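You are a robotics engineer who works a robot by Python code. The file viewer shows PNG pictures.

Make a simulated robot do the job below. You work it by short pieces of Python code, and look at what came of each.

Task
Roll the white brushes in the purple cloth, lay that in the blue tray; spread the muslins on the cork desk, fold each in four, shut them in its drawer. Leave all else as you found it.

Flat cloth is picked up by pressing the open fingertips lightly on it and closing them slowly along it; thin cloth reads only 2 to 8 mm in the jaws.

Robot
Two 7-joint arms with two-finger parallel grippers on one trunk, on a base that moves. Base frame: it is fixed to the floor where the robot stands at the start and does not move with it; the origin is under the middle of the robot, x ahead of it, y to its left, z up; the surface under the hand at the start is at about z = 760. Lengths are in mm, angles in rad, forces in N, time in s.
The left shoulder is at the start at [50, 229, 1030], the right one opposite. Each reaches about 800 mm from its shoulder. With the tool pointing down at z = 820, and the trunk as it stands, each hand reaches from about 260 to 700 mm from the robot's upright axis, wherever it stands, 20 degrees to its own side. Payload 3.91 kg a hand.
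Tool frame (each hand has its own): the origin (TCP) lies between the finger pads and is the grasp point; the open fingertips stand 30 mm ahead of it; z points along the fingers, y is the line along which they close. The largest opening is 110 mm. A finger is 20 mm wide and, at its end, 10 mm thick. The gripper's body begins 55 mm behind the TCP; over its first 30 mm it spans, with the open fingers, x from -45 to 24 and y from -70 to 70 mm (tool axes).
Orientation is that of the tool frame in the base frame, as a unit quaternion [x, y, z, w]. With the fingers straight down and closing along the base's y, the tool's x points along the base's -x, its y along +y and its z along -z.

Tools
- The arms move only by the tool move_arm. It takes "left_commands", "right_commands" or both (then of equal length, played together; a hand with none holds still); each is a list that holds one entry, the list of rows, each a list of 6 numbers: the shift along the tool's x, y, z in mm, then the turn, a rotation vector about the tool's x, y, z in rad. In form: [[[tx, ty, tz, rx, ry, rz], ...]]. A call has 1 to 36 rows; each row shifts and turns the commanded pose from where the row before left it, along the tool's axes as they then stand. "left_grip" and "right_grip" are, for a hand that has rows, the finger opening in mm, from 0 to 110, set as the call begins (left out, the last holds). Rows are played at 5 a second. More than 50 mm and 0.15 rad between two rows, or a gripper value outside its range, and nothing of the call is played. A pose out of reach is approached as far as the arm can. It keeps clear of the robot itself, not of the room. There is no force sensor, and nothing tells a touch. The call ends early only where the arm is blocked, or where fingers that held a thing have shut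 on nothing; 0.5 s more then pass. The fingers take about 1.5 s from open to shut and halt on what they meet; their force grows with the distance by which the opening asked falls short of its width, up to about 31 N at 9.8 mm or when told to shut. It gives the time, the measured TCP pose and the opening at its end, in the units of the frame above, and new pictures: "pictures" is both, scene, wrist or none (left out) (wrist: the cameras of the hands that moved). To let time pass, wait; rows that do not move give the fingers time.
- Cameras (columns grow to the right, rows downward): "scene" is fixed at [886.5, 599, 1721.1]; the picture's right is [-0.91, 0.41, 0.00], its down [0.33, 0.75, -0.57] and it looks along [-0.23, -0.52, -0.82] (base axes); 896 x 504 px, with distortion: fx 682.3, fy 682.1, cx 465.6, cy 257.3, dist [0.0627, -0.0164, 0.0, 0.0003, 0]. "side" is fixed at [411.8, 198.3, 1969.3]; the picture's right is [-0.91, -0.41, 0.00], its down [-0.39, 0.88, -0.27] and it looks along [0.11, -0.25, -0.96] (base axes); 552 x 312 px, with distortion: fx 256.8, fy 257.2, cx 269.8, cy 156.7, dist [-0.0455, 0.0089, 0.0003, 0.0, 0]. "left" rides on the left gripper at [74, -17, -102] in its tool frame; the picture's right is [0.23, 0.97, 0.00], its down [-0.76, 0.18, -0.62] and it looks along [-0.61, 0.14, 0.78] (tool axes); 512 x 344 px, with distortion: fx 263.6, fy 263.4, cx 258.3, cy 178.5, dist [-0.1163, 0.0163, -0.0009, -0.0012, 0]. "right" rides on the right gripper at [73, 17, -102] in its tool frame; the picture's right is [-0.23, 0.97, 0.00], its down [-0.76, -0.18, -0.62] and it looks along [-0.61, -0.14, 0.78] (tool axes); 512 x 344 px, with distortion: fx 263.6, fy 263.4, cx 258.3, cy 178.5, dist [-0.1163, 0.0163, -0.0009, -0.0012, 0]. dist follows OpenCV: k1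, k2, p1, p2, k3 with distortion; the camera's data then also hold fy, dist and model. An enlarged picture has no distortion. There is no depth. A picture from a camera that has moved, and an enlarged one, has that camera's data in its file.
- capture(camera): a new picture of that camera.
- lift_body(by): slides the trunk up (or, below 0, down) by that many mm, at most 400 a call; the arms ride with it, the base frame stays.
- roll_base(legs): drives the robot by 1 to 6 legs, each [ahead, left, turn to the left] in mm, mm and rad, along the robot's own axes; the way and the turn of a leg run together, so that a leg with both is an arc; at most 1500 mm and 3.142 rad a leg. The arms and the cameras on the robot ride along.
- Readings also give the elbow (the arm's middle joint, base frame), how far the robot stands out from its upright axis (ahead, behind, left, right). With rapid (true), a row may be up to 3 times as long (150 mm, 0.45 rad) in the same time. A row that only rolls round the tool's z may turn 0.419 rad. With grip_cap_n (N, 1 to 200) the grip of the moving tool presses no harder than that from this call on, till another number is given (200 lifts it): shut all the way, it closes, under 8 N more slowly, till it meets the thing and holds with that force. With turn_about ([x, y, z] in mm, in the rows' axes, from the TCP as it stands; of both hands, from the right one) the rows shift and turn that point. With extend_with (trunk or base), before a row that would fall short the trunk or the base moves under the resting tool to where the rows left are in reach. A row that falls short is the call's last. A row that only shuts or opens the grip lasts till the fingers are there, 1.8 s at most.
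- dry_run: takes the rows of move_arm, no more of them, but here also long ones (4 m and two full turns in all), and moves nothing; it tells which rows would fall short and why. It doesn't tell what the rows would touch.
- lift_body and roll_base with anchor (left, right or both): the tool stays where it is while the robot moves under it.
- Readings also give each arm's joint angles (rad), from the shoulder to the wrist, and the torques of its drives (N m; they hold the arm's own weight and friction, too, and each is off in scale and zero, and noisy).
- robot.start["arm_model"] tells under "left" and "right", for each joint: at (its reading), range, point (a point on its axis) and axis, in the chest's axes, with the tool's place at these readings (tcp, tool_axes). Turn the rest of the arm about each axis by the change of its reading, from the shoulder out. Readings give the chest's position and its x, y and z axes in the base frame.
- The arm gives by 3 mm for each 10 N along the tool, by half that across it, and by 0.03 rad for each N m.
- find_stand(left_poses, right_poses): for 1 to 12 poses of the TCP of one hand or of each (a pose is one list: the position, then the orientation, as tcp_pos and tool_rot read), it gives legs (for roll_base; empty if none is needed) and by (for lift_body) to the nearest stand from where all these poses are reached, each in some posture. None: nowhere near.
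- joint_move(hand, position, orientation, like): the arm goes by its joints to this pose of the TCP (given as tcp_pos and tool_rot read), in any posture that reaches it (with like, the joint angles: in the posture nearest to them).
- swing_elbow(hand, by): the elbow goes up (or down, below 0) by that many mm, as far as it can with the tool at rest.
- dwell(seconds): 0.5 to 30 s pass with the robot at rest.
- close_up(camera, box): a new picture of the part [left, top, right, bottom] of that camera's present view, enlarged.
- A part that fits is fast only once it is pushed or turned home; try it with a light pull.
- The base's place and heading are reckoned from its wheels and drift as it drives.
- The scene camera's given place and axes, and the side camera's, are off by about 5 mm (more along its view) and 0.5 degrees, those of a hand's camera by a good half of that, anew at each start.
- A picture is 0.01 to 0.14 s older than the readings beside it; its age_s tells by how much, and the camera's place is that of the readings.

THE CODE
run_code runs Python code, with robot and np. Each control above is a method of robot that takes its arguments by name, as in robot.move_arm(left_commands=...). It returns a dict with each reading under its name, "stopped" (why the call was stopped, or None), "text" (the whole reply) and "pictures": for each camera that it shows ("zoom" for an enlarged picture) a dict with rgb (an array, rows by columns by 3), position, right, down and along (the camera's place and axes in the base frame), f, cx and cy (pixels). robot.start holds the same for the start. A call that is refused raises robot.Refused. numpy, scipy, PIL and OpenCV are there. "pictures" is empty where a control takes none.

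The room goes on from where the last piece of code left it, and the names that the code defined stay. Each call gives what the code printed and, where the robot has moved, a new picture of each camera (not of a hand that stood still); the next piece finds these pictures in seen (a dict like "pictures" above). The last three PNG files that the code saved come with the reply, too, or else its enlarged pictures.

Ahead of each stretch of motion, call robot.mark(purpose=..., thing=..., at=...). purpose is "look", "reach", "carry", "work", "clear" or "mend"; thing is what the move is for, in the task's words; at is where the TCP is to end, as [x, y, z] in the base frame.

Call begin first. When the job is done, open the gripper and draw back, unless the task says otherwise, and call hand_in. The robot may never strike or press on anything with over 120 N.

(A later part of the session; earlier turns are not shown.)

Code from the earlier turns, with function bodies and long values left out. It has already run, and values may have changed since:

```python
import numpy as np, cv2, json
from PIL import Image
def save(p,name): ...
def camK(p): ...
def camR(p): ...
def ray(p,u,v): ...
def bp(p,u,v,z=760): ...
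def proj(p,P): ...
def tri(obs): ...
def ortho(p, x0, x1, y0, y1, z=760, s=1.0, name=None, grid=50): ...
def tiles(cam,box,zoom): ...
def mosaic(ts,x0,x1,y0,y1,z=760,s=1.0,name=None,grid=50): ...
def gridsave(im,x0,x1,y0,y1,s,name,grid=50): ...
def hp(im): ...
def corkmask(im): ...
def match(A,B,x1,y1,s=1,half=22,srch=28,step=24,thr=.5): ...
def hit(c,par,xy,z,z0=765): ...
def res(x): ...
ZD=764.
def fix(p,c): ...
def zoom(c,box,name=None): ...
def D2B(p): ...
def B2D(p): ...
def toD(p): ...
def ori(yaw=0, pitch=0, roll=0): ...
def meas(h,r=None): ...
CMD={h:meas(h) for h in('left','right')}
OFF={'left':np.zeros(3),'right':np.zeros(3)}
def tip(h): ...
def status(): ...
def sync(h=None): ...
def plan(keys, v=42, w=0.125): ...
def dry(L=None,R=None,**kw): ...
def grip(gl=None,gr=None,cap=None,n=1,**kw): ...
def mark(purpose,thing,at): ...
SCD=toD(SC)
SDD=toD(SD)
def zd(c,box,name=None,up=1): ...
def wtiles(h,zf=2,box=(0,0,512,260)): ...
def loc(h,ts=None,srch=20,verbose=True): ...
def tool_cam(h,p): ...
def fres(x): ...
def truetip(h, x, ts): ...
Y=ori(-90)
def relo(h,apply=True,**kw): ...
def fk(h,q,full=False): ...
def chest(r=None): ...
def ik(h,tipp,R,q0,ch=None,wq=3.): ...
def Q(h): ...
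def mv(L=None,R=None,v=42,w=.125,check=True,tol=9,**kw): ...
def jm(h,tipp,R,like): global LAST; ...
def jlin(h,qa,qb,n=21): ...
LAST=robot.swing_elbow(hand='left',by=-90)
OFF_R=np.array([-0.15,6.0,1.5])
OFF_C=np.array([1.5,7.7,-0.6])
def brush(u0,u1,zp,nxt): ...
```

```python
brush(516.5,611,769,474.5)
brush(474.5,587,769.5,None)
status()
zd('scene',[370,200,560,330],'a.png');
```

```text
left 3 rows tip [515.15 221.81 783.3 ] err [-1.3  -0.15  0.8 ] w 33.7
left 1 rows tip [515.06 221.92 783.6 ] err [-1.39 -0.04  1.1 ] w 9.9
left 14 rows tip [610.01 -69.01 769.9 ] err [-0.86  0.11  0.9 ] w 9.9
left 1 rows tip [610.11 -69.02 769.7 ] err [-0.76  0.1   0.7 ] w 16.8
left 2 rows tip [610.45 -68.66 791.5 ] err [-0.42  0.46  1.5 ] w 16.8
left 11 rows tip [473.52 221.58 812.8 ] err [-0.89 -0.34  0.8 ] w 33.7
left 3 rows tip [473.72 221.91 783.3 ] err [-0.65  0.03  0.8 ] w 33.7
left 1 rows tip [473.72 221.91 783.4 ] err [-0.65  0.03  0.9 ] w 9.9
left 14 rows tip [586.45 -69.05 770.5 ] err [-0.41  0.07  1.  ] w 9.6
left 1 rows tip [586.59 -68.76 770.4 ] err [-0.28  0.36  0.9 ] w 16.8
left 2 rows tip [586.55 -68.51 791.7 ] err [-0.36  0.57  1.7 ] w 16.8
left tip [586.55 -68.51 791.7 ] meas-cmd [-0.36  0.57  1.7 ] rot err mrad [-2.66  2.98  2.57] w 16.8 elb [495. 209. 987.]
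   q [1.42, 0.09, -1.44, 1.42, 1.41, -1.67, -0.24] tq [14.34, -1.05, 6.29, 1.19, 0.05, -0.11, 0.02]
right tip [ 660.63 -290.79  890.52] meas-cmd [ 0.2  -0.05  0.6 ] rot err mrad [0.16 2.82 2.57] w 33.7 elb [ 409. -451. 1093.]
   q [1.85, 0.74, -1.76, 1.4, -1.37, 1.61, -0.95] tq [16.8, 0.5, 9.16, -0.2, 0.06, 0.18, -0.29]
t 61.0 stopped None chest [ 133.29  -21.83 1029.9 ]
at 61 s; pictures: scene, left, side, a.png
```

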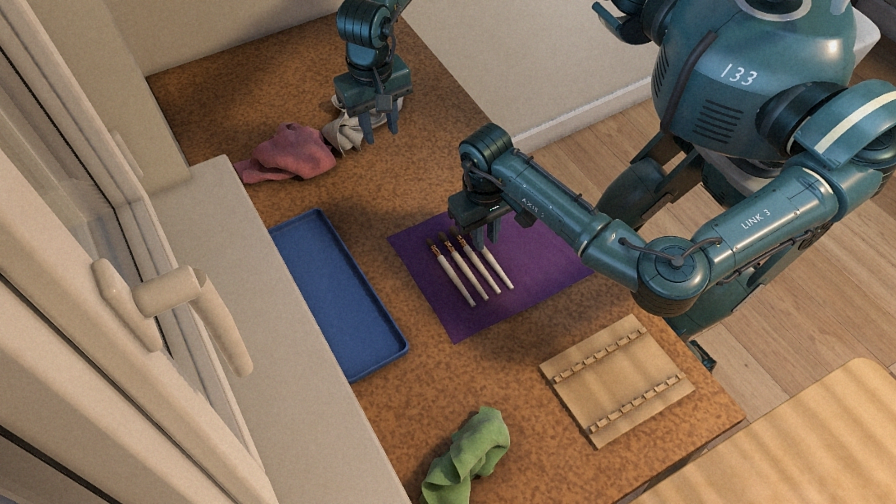

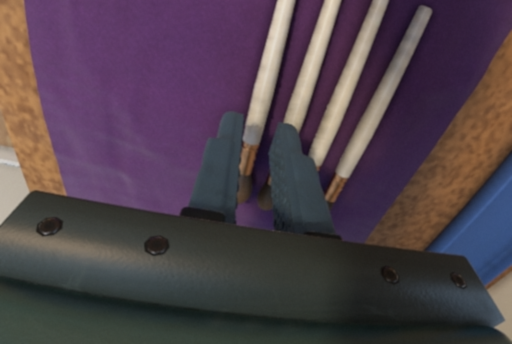

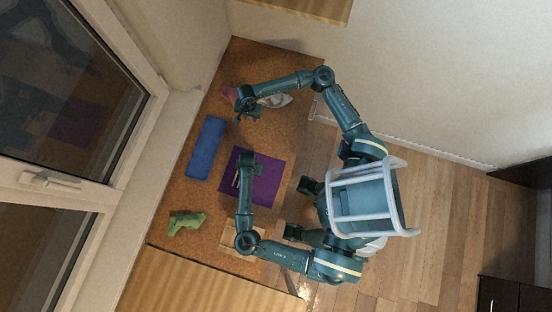

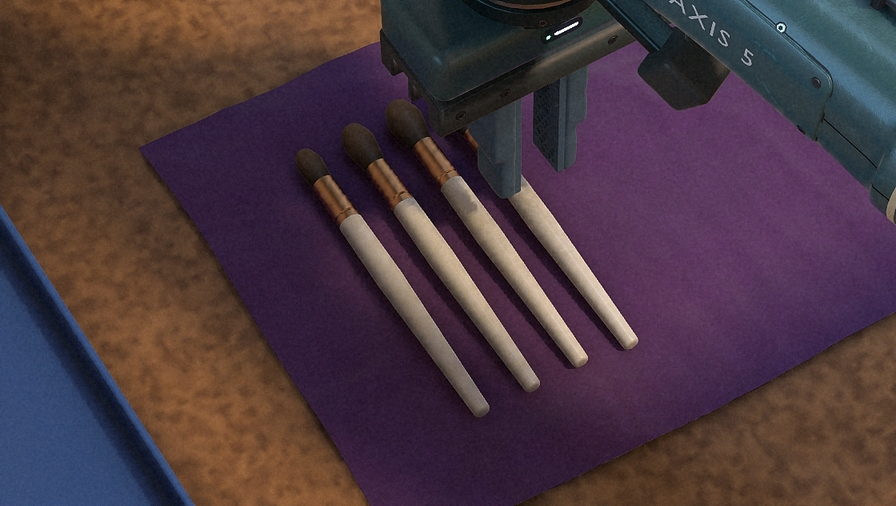

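```python
sync('left')
mark('work','white brushes',[623.5,-66,769])
mv(L=[([623.5,-66,790],Y,6),([623.5,-66,768.5],None,3)],gl=102)
grip(gl=54,cap=3)
zd('scene',[370,200,560,330],'a.png');status()
```

```text
left 9 rows tip [623.65 -65.75 768.3 ] err [ 0.19  0.29 -0.2 ] w 101.6
left 1 rows tip [623.65 -65.75 768.5 ] err [ 0.19  0.29 -0.  ] w 52.8
left tip [623.65 -65.75 768.5 ] meas-cmd [ 0.19  0.29 -0.  ] rot err mrad [-1.33  1.49  2.57] w 52.8 elb [494. 198. 978.]
   q [1.4, 0.05, -1.45, 1.24, 1.37, -1.62, -0.38] tq [14.84, -1.06, 5.95, 1.34, 0.02, -0.05, 0.02]
right tip [ 660.63 -290.79  890.52] meas-cmd [ 0.2  -0.05  0.6 ] rot err mrad [0.16 2.82 2.57] w 33.7 elb [ 409. -451. 1093.]
   q [1.85, 0.74, -1.76, 1.4, -1.37, 1.61, -0.95] tq [16.67, 0.3, 9.2, -0.19, 0.04, 0.1, -0.29]
t 66.6 stopped None chest [ 133.29  -21.83 1029.9 ]
at 67 s; pictures: scene, left, side, a.png
```

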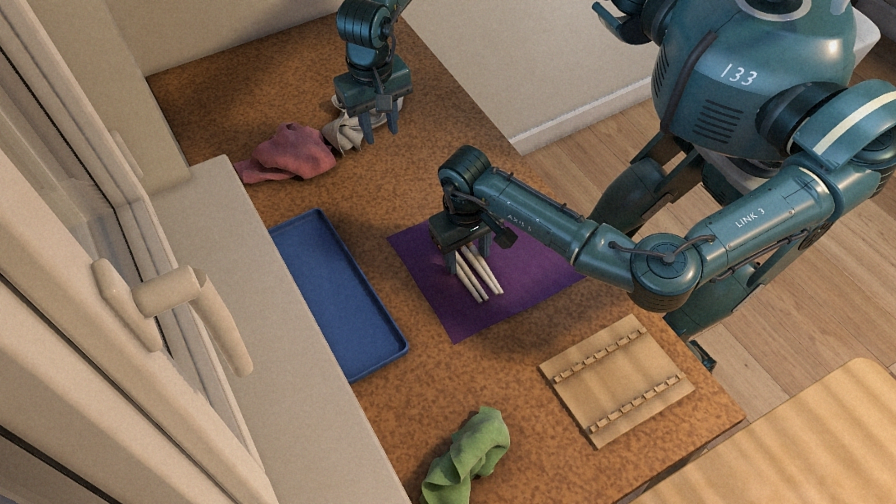

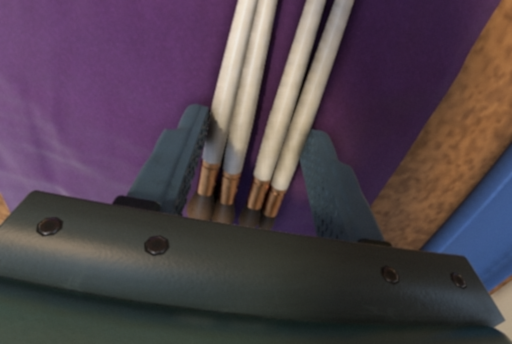

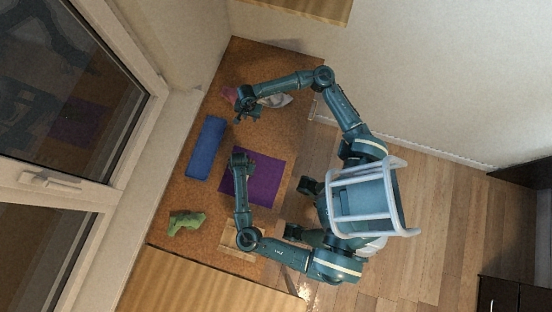

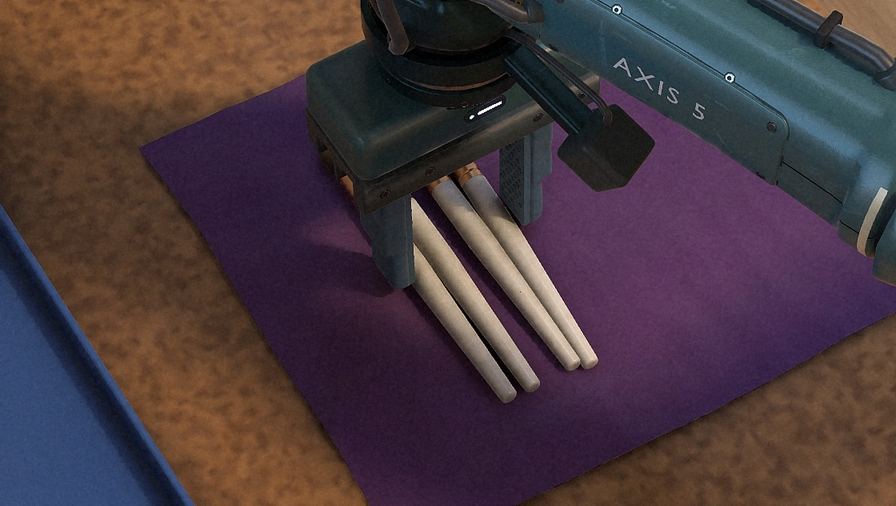

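```python
grip(gl=47,cap=3)
mark('clear','white brushes',[623.5,-66,795])
mv(L=[([623.5,-66,770],None,2),([623.5,-64,795],None,2)],gl=55)
mark('reach','purple cloth',[700,24,785])
mv(L=[([690,15,800],),([700,24,783],None,2)],R=[([695,-168,810],),([700,-156,783],)],gl=36,gr=36)
status()
xl,tl=relo('left');xr,tr=relo('right')
zd('scene',[370,200,560,330],'a.png');
```

```text
left 1 rows tip [623.8  -65.62 768.6 ] err [0.3  0.38 0.1 ] w 45.9
left 4 rows tip [623.3  -63.76 794.5 ] err [-0.2   0.15 -0.5 ] w 54.8
left 7 rows tip [699.33  24.24 782.9 ] err [-0.55  0.2  -0.1 ] w 36.0
right 7 rows tip [ 700.26 -155.68  783.12] err [0.27 0.4  0.12] w 36.6
left tip [699.33  24.24 782.9 ] meas-cmd [-0.55  0.2  -0.1 ] rot err mrad [1.65 4.16 2.57] w 36.0 elb [494. 236. 992.]
   q [1.43, 0.18, -1.41, 1.06, 1.39, -1.62, -0.68] tq [16.7, 0.06, 5.37, 1.4, 0.03, -0.05, 0.05]
right tip [ 700.26 -155.68  783.12] meas-cmd [0.27 0.4  0.12] rot err mrad [-2.82  0.16  2.57] w 36.6 elb [ 475. -347. 1044.]
   q [1.63, 0.36, -1.78, 1.15, -1.45, 1.42, -0.81] tq [19.44, 1.72, 8.72, 0.51, 0.07, 0.01, -0.22]
t 71.0 stopped None chest [ 133.2   -21.72 1031.2 ]
left n 53 cam shift [ 2.15  0.93 -2.31] rot mrad [ 7.41  3.32 12.96] med 0.07 tip shift [ 2.64  2.14 -2.9 ]
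left true tip [698.1   23.77 784.9 ] off [0.27 7.22 1.4 ] was [ 1.5  7.7 -0.6] rot [ 7.7   1.92 10.64]
right n 61 cam shift [-2.91  3.58  0.4 ] rot mrad [-0.5   4.72  2.83] med 0.1 tip shift [-3.32  3.46  0.52]
right true tip [ 699.58 -155.49  783.6 ] off [-3.17  1.46  1.9 ] was [-2.49  1.26  1.42] rot [-1.    4.86  2.97]
at 71 s; pictures: scene, right, left, side, a.png
```

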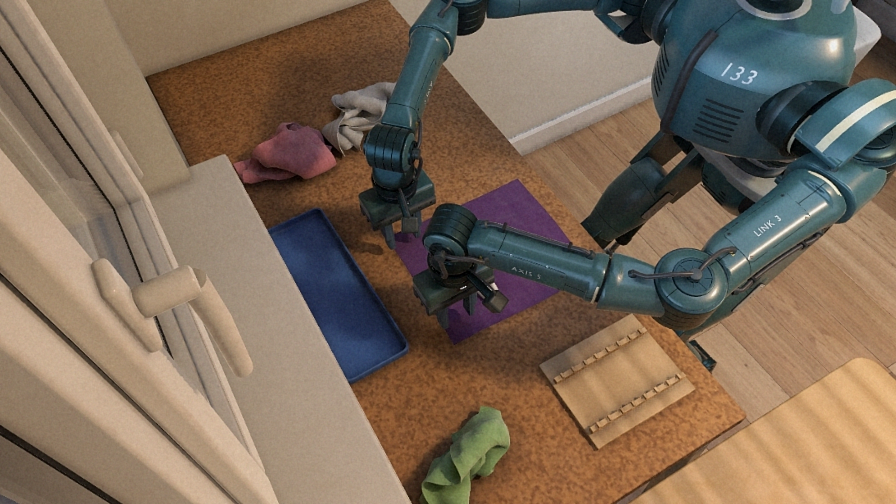

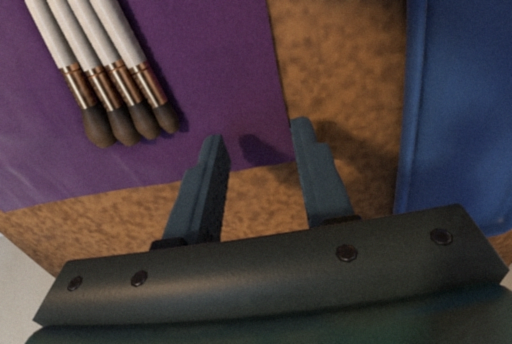

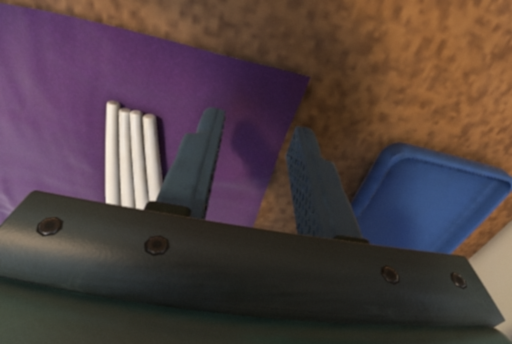

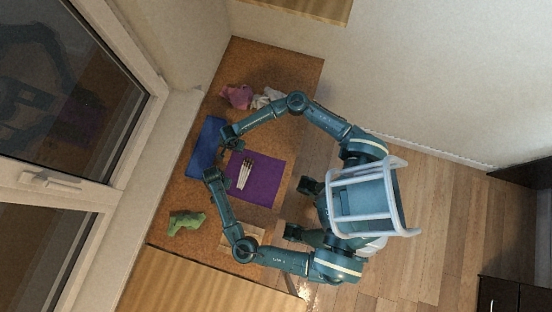

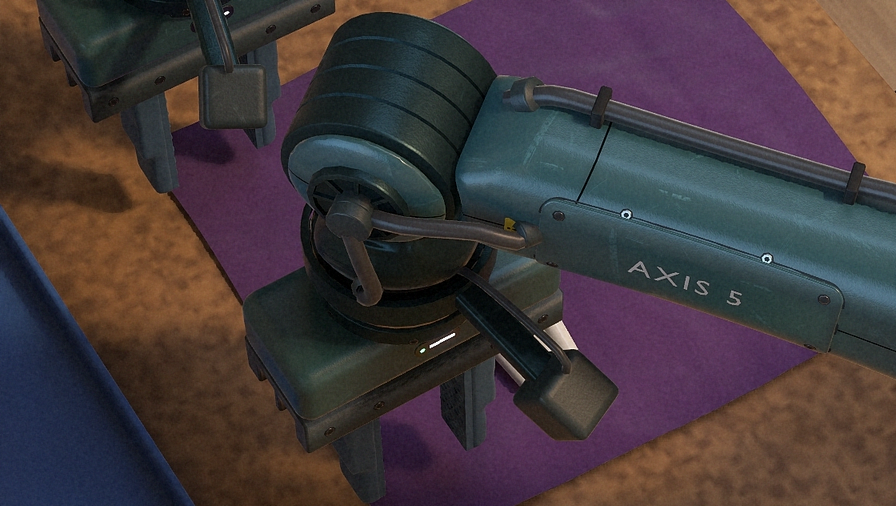

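```python
def tq(h):return np.array(LAST[h+'_joint torques'])
def force(h,t0):
    # change of the tool force from the change of the torques
    P,Rt,pts,axs=fk(h,Q(h),True);c,Rc=chest()
    J=np.array([np.cross(axs[i],P+Rt[:,2]*30-pts[i])/1000 for i in range(7)])
    W=1/np.array([.35,.35,.2,.2,.06,.06,.05])
    return Rc@np.linalg.lstsq(J*W[:,None],(tq(h)-t0)*W,rcond=None)[0]
mark('reach','purple cloth',[696,24,764])
mv(L=[([696,24,768],Y,3)],R=[([695,-156,768],Y)])
t0={h:tq(h) for h in CMD}
for z in(765.5,763.5):
    mv(L=[([696,24,z],Y)],R=[([695,-156,z],Y)])
    print(z,force('left',t0['left']),force('right',t0['right']))
```

```text
left 3 rows tip [696.06  24.06 767.4 ] err [ 0.15  0.06 -0.6 ] w 36.0
right 3 rows tip [ 695.03 -156.58  768.2 ] err [ 0.03 -0.49  0.2 ] w 36.6
left 1 rows tip [696.19  24.35 765.5 ] err [0.28 0.34 0.  ] w 36.0
right 1 rows tip [ 695.01 -156.78  766.1 ] err [ 0.01 -0.69  0.6 ] w 36.6
765.5 [-0.24 -0.15  0.16] [-0.46 -0.12  0.74]
left 1 rows tip [695.3   23.54 763.4 ] err [-0.62 -0.46 -0.1 ] w 36.0
right 1 rows tip [ 694.94 -156.47  764.1 ] err [-0.05 -0.38  0.6 ] w 36.6
763.5 [-0.42  0.32  0.76] [-0.66 -0.02  1.35]
at 74 s; pictures: scene, right, left, side
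```

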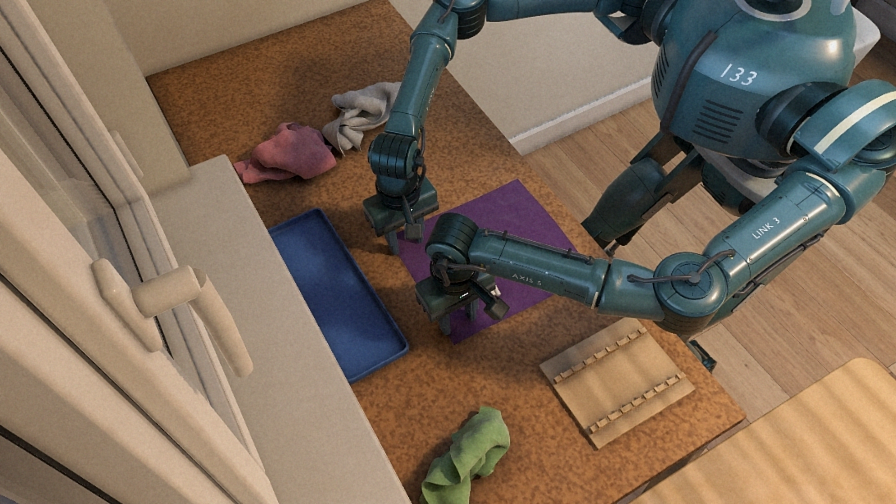

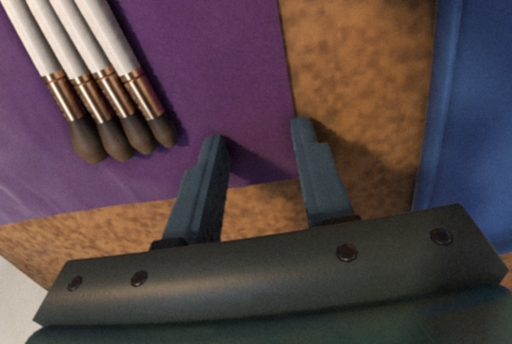

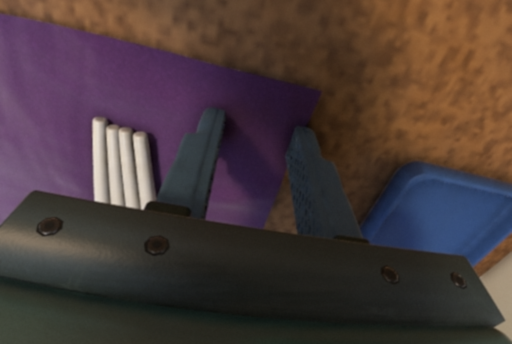

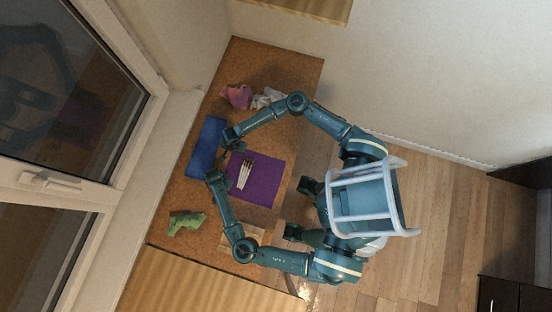

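```python
zl=zr=763.5;okl=okr=False
for i in range(4):
    if not okl:zl-=1.5
    if not okr:zr-=1.5
    mv(L=[([696,24,zl],Y)],R=[([695,-156,zr],Y)])
    fl=force('left',t0['left']);fr=force('right',t0['right']);print(zl,zr,fl,fr)
    okl=okl or fl[2]<-2.5;okr=okr or fr[2]<-2.5
    if okl and okr:break
def wz(name='a.png',hs=('left','right'),zf=3):
    ims=[]
    for h in hs:
        w,hh=512/zf,344/zf;cy=135
        ims.append(robot.close_up(camera=h,box=[int(258-w/2),int(cy-hh/2),int(258+w/2),int(cy+hh/2)])['pictures']['zoom']['rgb'])
    Image.fromarray(np.hstack(ims)).save(name)
wz()
```

```text
left 1 rows tip [695.42  23.73 762.3 ] err [-0.5  -0.27  0.3 ] w 36.0
right 1 rows tip [ 694.84 -156.46  762.2 ] err [-0.15 -0.37  0.2 ] w 36.6
762.0 762.0 [ 0.13 -0.51 -1.97] [ 0.22  0.25 -0.41]
left 1 rows tip [695.29  23.76 762.2 ] err [-0.79 -0.24  1.7 ] w 36.0
right 1 rows tip [ 694.61 -156.08  761.7 ] err [-0.52 -0.03  1.2 ] w 35.6
760.5 760.5 [-0.67 -0.15 -3.65] [-0.81 -0.27 -1.68]
left 1 rows tip [695.29  23.76 762.2 ] err [-0.79 -0.24  1.7 ] w 36.0
right 1 rows tip [ 694.79 -156.2   761.7 ] err [-0.33 -0.15  2.7 ] w 35.6
760.5 759.0 [-0.54 -0.15 -3.9 ] [ 0.08  0.11 -5.08]
at 76 s; pictures: scene, side, a.png
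```

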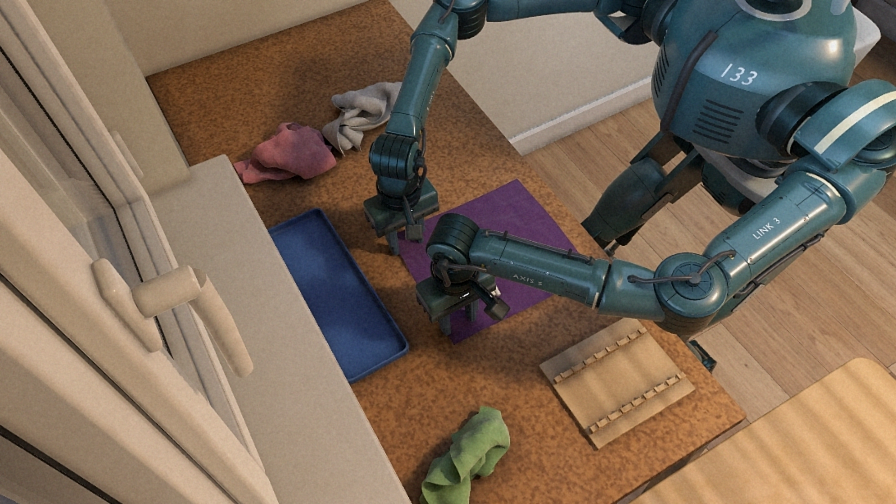

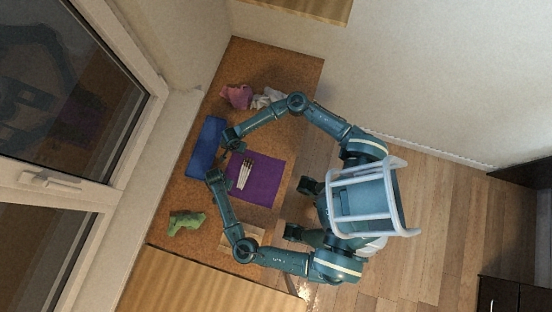

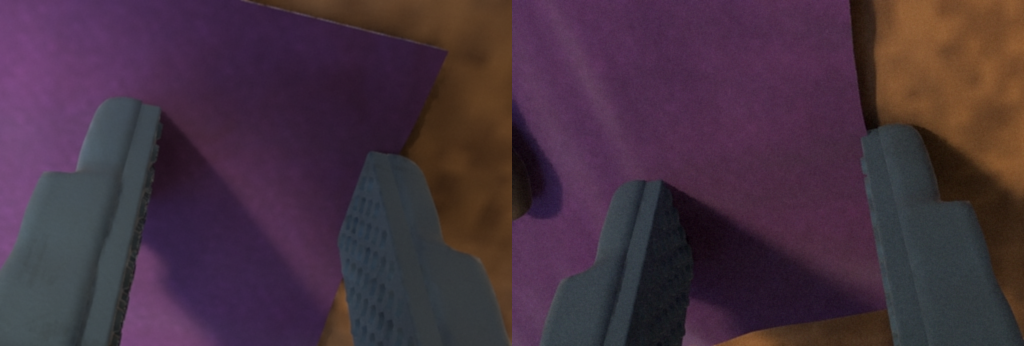

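```python
ZC=762.
mark('work','purple cloth',[696,24,762])
grip(gl=0,gr=0,cap=7)
status();wz()
```

```text
left 1 rows tip [695.28  24.08 762.1 ] err [-0.77 -0.04  1.6 ] w 2.0
right 1 rows tip [ 695.6  -155.94  761.8 ] err [0.61 0.15 2.8 ] w 6.6
left tip [695.28  24.08 762.1 ] meas-cmd [-0.77 -0.04  1.6 ] rot err mrad [ 4.16 -1.65  2.57] w 2.0 elb [493. 239. 983.]
   q [1.41, 0.18, -1.45, 1.07, 1.39, -1.57, -0.67] tq [13.99, -0.41, 4.53, 0.93, 0.07, -0.26, -0.01]
right tip [ 695.6  -155.94  761.8 ] meas-cmd [0.61 0.15 2.8 ] rot err mrad [-2.82  0.16  2.57] w 6.6 elb [ 473. -349. 1032.]
   q [1.59, 0.36, -1.79, 1.17, -1.47, 1.39, -0.8] tq [16.54, 1.14, 6.92, 0.94, 0.14, 0.33, -0.25]
t 78.4 stopped None chest [ 132.91  -21.58 1029.8 ]
at 78 s; pictures: scene, right, left, side, a.png
```

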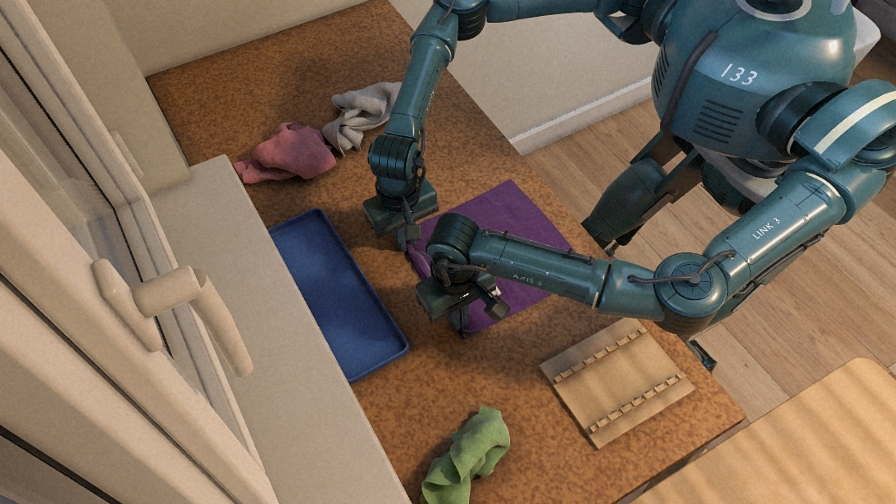

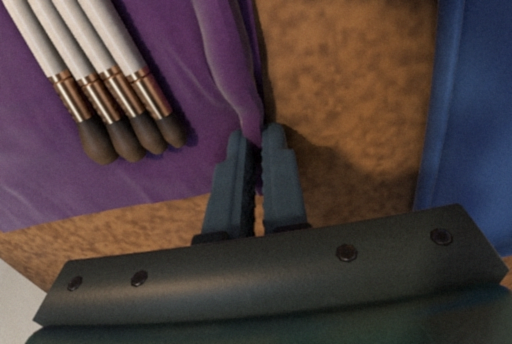

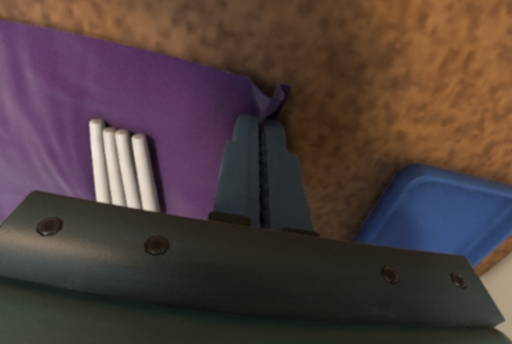

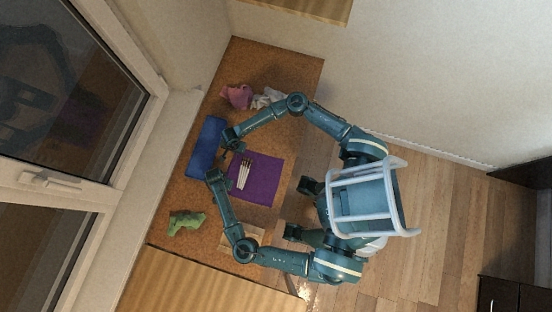

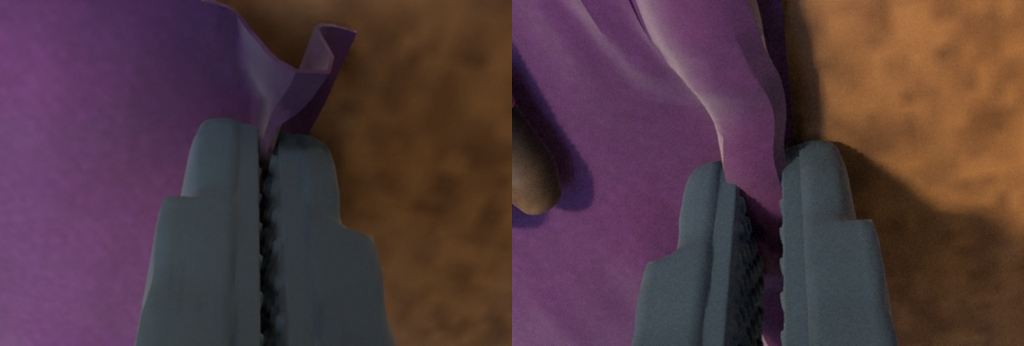

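```python
def both(path,vl,vr):
    return dict(L=[([p[0],vl,p[1]],ori(-90,p[2]))+tuple(p[3:]) for p in path],R=[([p[0],vr,p[1]],ori(-90,p[2]))+tuple(p[3:]) for p in path])
mark('work','purple cloth',[634,24,785])
mv(**both([(695,763,0,2),(688,786,6,2),(667,802,16,2),(645,797,28,2),(632,785,36,2)],24,-156),gl=0,gr=0,cap=25)
status();wz(zf=1.6)
zd('scene',[370,200,560,350],'b.png');
```

```text
left 10 rows tip [631.15  23.65 784.72] err [-0.7  -0.41 -0.17] w 1.7
right 10 rows tip [ 631.9  -155.81  785.44] err [0.02 0.14 0.53] w 2.0
left tip [631.15  23.65 784.72] meas-cmd [-0.7  -0.41 -0.17] rot err mrad [2.11 6.2  0.21] w 1.7 elb [474. 315. 980.]
   q [1.4, 0.44, -1.61, 1.96, 0.76, -1.51, 0.0] tq [12.75, 0.1, 6.46, 0.66, -0.46, -0.39, -0.06]
right tip [ 631.9  -155.81  785.44] meas-cmd [0.02 0.14 0.53] rot err mrad [ 4.71  5.14 -3.48] w 2.0 elb [ 430. -432. 1059.]
   q [1.71, 0.66, -1.97, 2.06, -2.28, 1.19, 0.04] tq [14.62, 1.07, 8.9, 0.29, -0.41, 0.7, -0.34]
t 81.0 stopped None chest [ 133.31  -21.63 1029.9 ]
at 83 s; pictures: scene, right, left, side, a.png, b.png
```

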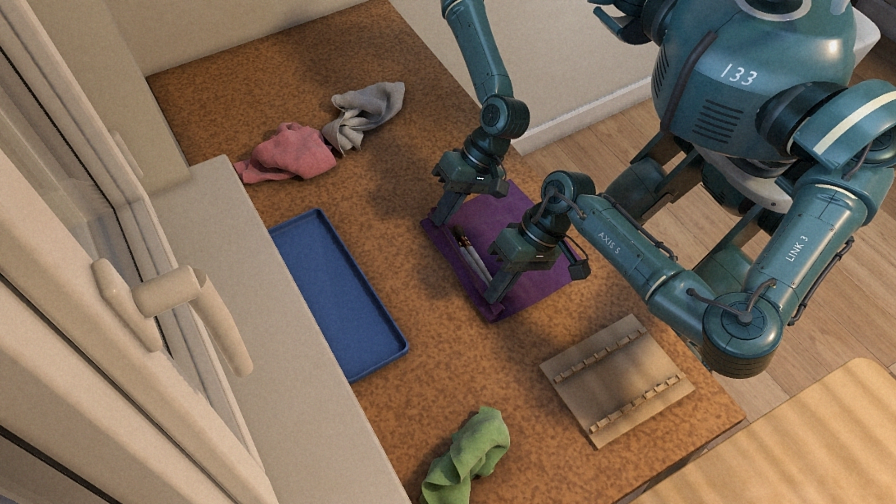

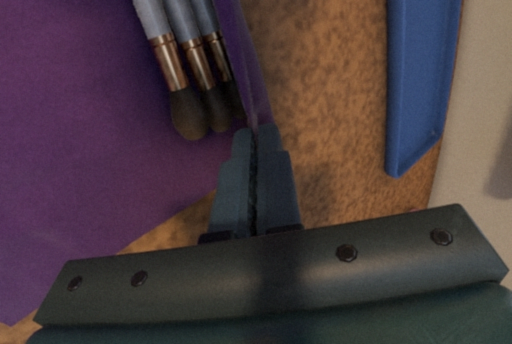

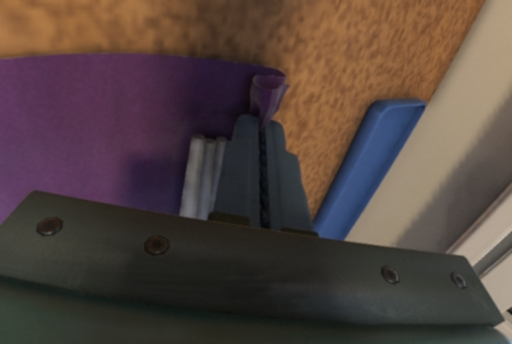

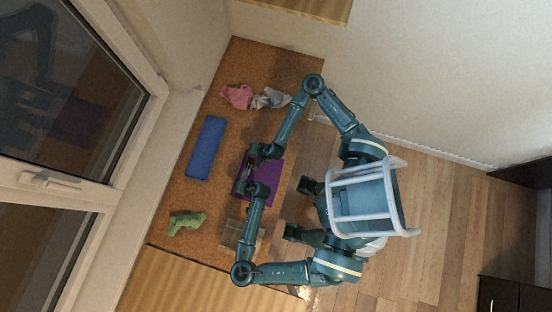

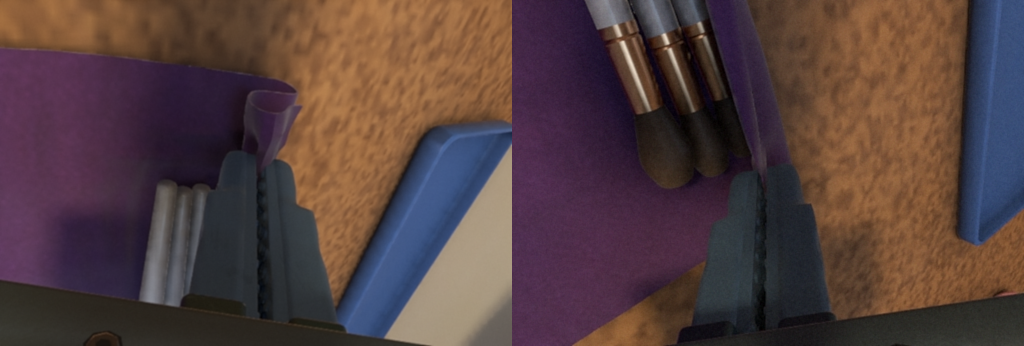

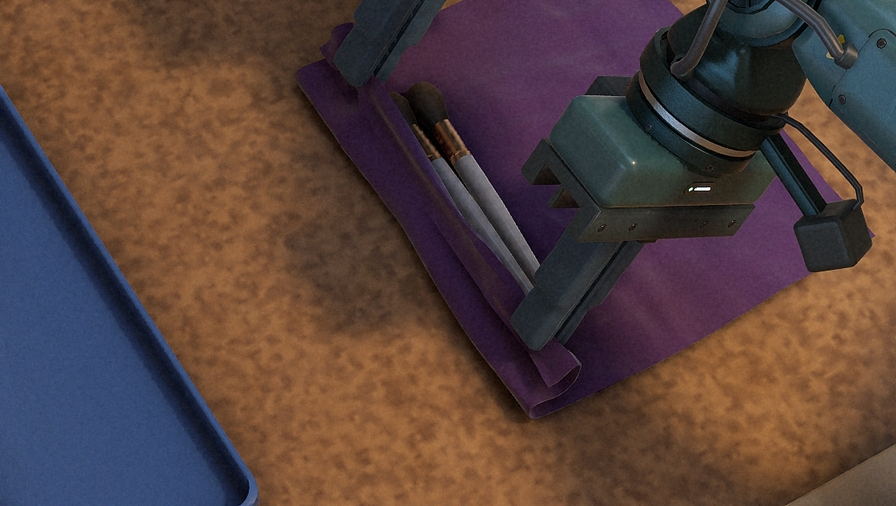

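```python
def dtiles(cam,u0,u1,v0,v1,zf,z=ZD):
    P=SCD if cam=='scene' else SDD
    uv=proj(P,[[u,v,zz] for u in(u0,u1) for v in(v0,v1) for zz in(z,)])
    return [toD(fix(p,cam)) for p in tiles(cam,[uv[:,0].min(),uv[:,1].min(),uv[:,0].max(),uv[:,1].max()],zf)]
def top(cam,u0,u1,v0,v1,name,z=ZD,s=None,zf=None,grid=50):
    s=s or min(3,1100/(v1-v0),900/(u1-u0))
    if cam in('scene','side'): ts=dtiles(cam,u0,u1,v0,v1,zf or (3.5 if cam=='scene' else 6),z)
    else: ts=wtiles(cam)
    return mosaic(ts,u0,u1,v0,v1,z=z,s=s,name=name,grid=grid)
top('scene',420,760,-240,110,'a.png',z=772,grid=20);top('side',420,760,-240,110,'b.png',z=772,grid=20);
```

```text
at 93 s; pictures: a.png, b.png
```

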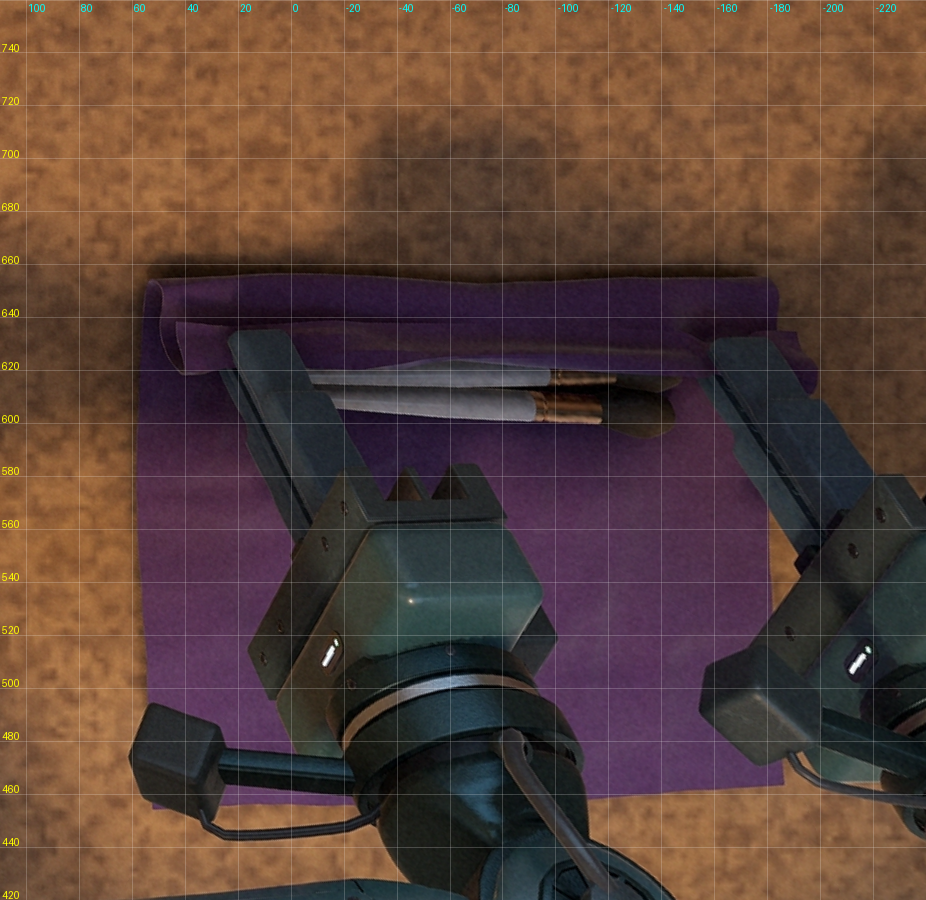

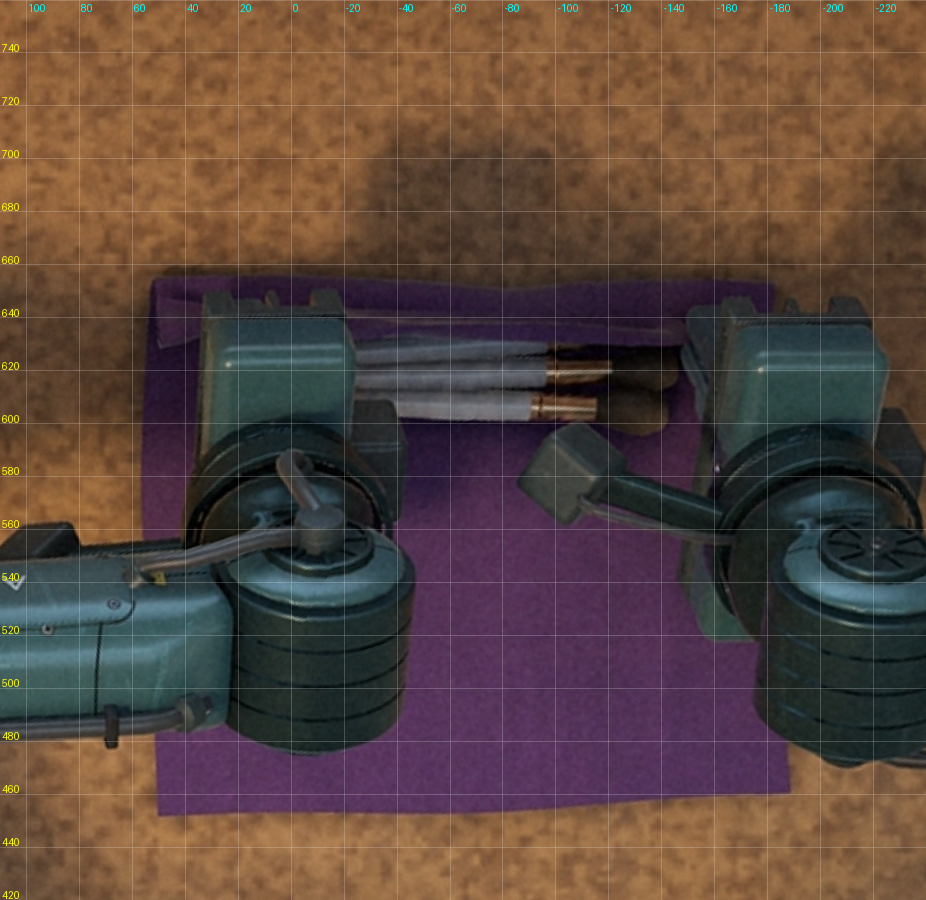

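```python
mark('clear','purple cloth',[590,24,792])
mv(**both([(626,783,36,3),(615,783,28,2),(595,785,15,2)],24,-156),gl=30,gr=30)
mark('reach','purple cloth',[482,24,785])
mv(L=[([560,24,800],ori(-90,5)),([480,24,785],Y,3)],R=[([560,-156,800],ori(-90,5)),([484,-156,785],Y)],gl=36,gr=36)
status()
top('scene',420,760,-240,110,'a.png',z=770,grid=20);top('side',420,760,-240,110,'b.png',z=770,grid=20);
```

```text
left 7 rows tip [594.12  23.26 784.9 ] err [-0.78 -0.73 -0.08] w 29.7
right 7 rows tip [ 595.4  -156.39  785.82] err [ 0.4  -0.54  0.82] w 30.0
left 5 rows tip [479.26  23.75 784.9 ] err [-0.79 -0.29 -0.1 ] w 35.6
right 5 rows tip [ 483.49 -156.79  785.6 ] err [-0.55 -0.74  0.6 ] w 36.0
left tip [479.26  23.75 784.9 ] meas-cmd [-0.79 -0.29 -0.1 ] rot err mrad [ 1.33 -1.49 -3.08] w 35.6 elb [473. 316. 973.]
   q [1.36, 0.44, -1.45, 2.06, 1.42, -1.68, 0.04] tq [11.43, -0.16, 6.07, 0.87, 0.15, -0.03, -0.04]
right tip [ 483.49 -156.79  785.6 ] meas-cmd [-0.55 -0.74  0.6 ] rot err mrad [-1.49 -1.33 -0.25] w 36.0 elb [ 420. -443. 1072.]
   q [1.77, 0.71, -1.88, 2.16, -1.55, 1.34, -0.16] tq [12.81, 0.69, 8.77, 0.62, 0.08, 0.24, -0.34]
t 97.0 stopped None chest [ 133.31  -21.63 1029.8 ]
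at 97 s; pictures: scene, right, left, side, a.png, b.png
```

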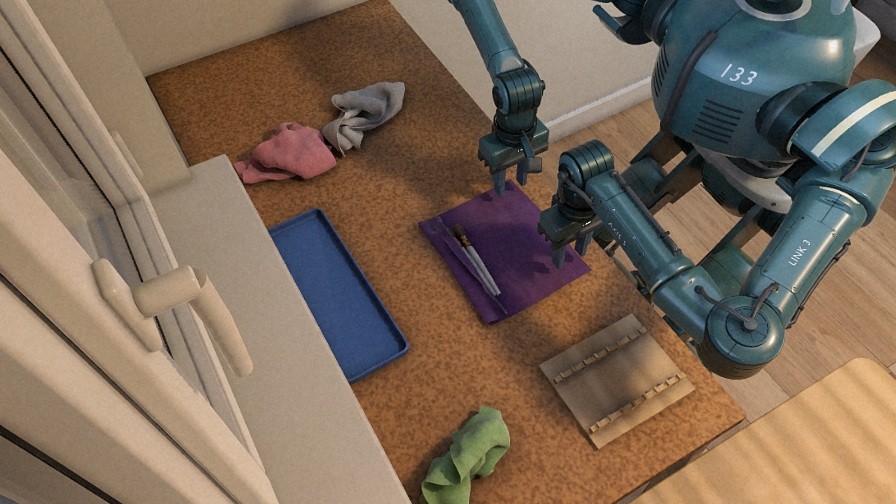

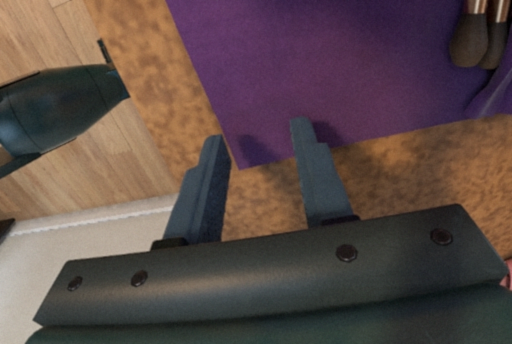

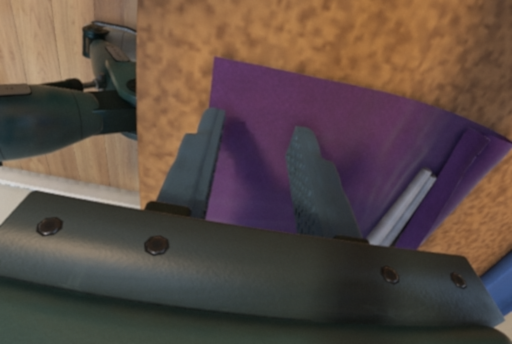

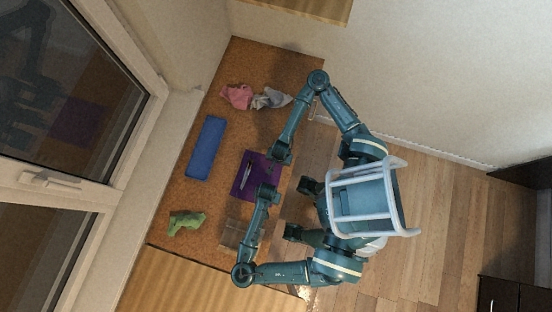

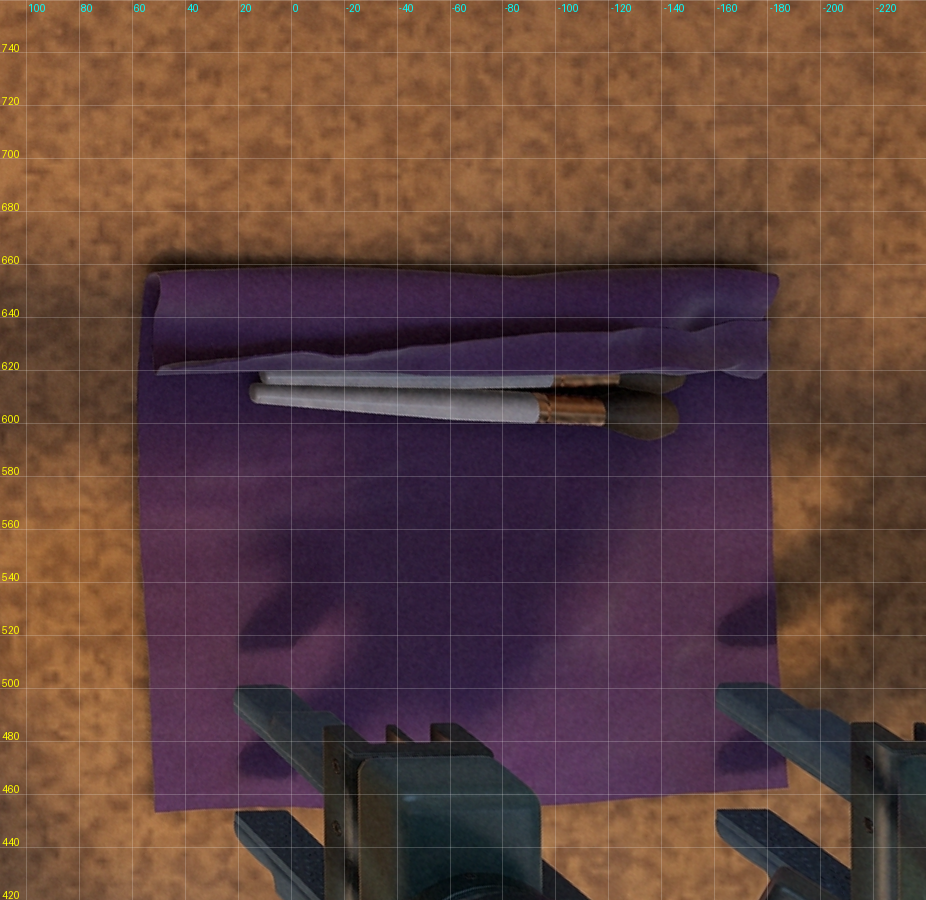

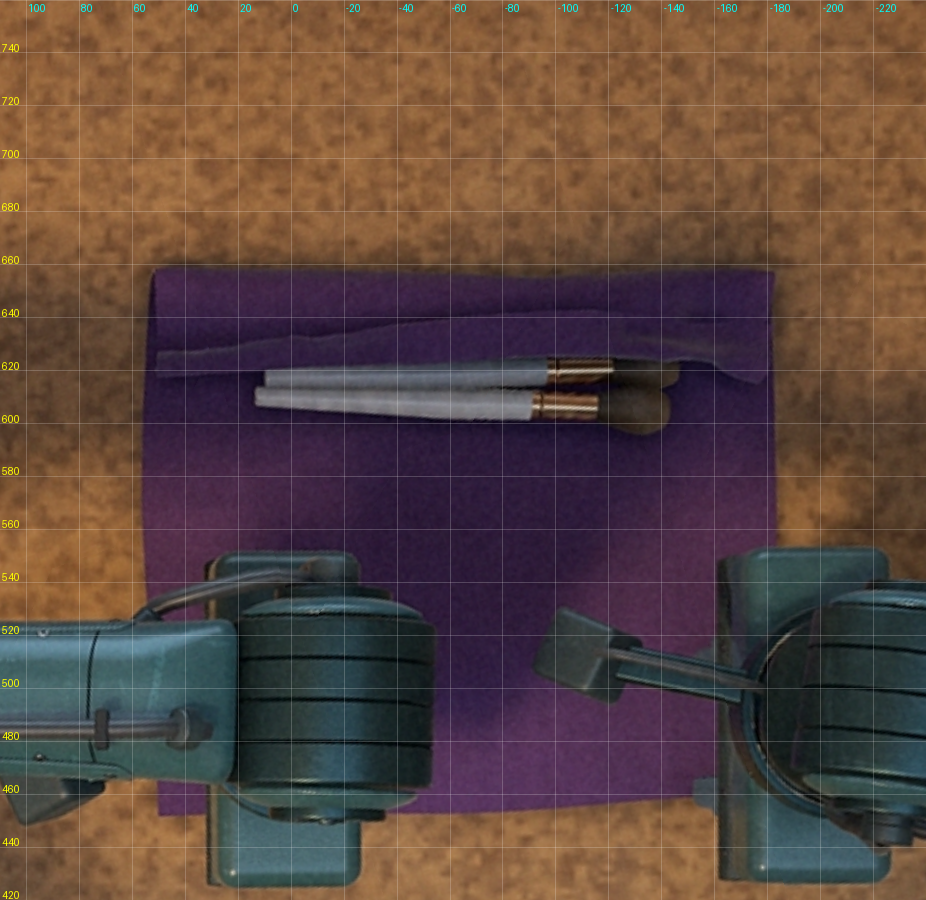

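```python
zd('scene',[400,200,550,335],'a.png');
A=robot.close_up(camera='left',box=[380,100,512,250])['pictures']['zoom']['rgb'];B=robot.close_up(camera='right',box=[400,20,512,140])['pictures']['zoom']['rgb']
Image.fromarray(np.hstack([A,B])).save('b.png')
```

```text
at 97 s; pictures: a.png, b.png
```

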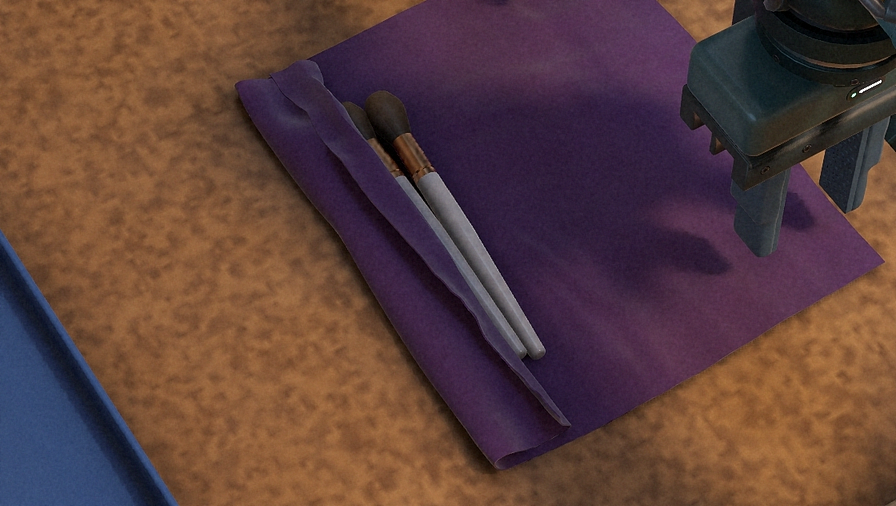

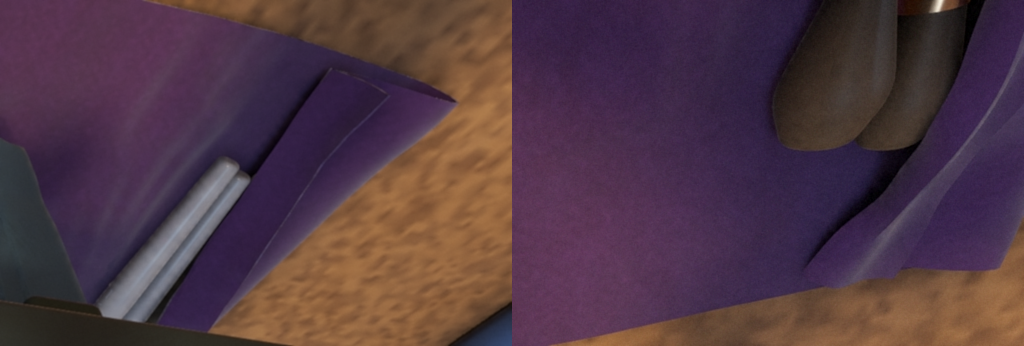

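```python
YL=ori(-90,0,-18);YR=ori(-90,0,18)
mark('work','purple cloth',[595,-25,782])
mv(L=[([600,-10,812],ori(-90,0,-12)),([655,-25,808],YL,2),([662,-25,784],None,2),([650,-25,781],None,1),([596,-25,780],None,4)],
   R=[([600,-125,815],ori(-90,0,12)),([655,-103,808],YR),([662,-103,785],),([650,-103,783],),([596,-103,782],)],gl=0,gr=0)
mark('reach','purple cloth',[480,24,785])
mv(L=[([570,-18,795],YL,2),([479,24,785],Y,3)],R=[([570,-112,797],YR),([485,-156,785],Y)],gl=36,gr=36)
zd('scene',[400,200,550,335],'a.png');
xl,tl=relo('left');xr,tr=relo('right')
top('side',420,760,-240,110,'b.png',z=770,grid=20);
```

```text
left 13 rows tip [595.01 -24.48 779.46] err [-0.95  0.48 -0.53] w 0.0
right 13 rows tip [ 595.52 -103.47  782.07] err [-0.45 -0.48  0.07] w 0.0
left 5 rows tip [478.02  24.4  784.4 ] err [-1.02  0.36 -0.6 ] w 36.0
right 5 rows tip [ 485.26 -156.54  785.5 ] err [ 0.18 -0.54  0.5 ] w 36.0
left n 21 cam shift [ 5.75 -1.92 -2.34] rot mrad [ 6.71  1.2  13.98] med 0.11 tip shift [ 6.59 -0.77 -2.85]
left true tip [481.95  21.49 784.43] off [4.2  4.32 1.43] was [0.27 7.22 1.4 ] rot [ 7.02 -0.2  11.67]
right n 48 cam shift [-4.    0.55  0.35] rot mrad [1.82 2.29 4.46] med 0.11 tip shift [-3.97  0.72  0.25]
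right true tip [ 484.6  -159.29  785.22] off [-3.84 -1.29  1.62] was [-3.17  1.46  1.9 ] rot [1.32 2.44 4.6 ]
at 102 s; pictures: scene, side, a.png, b.png
```

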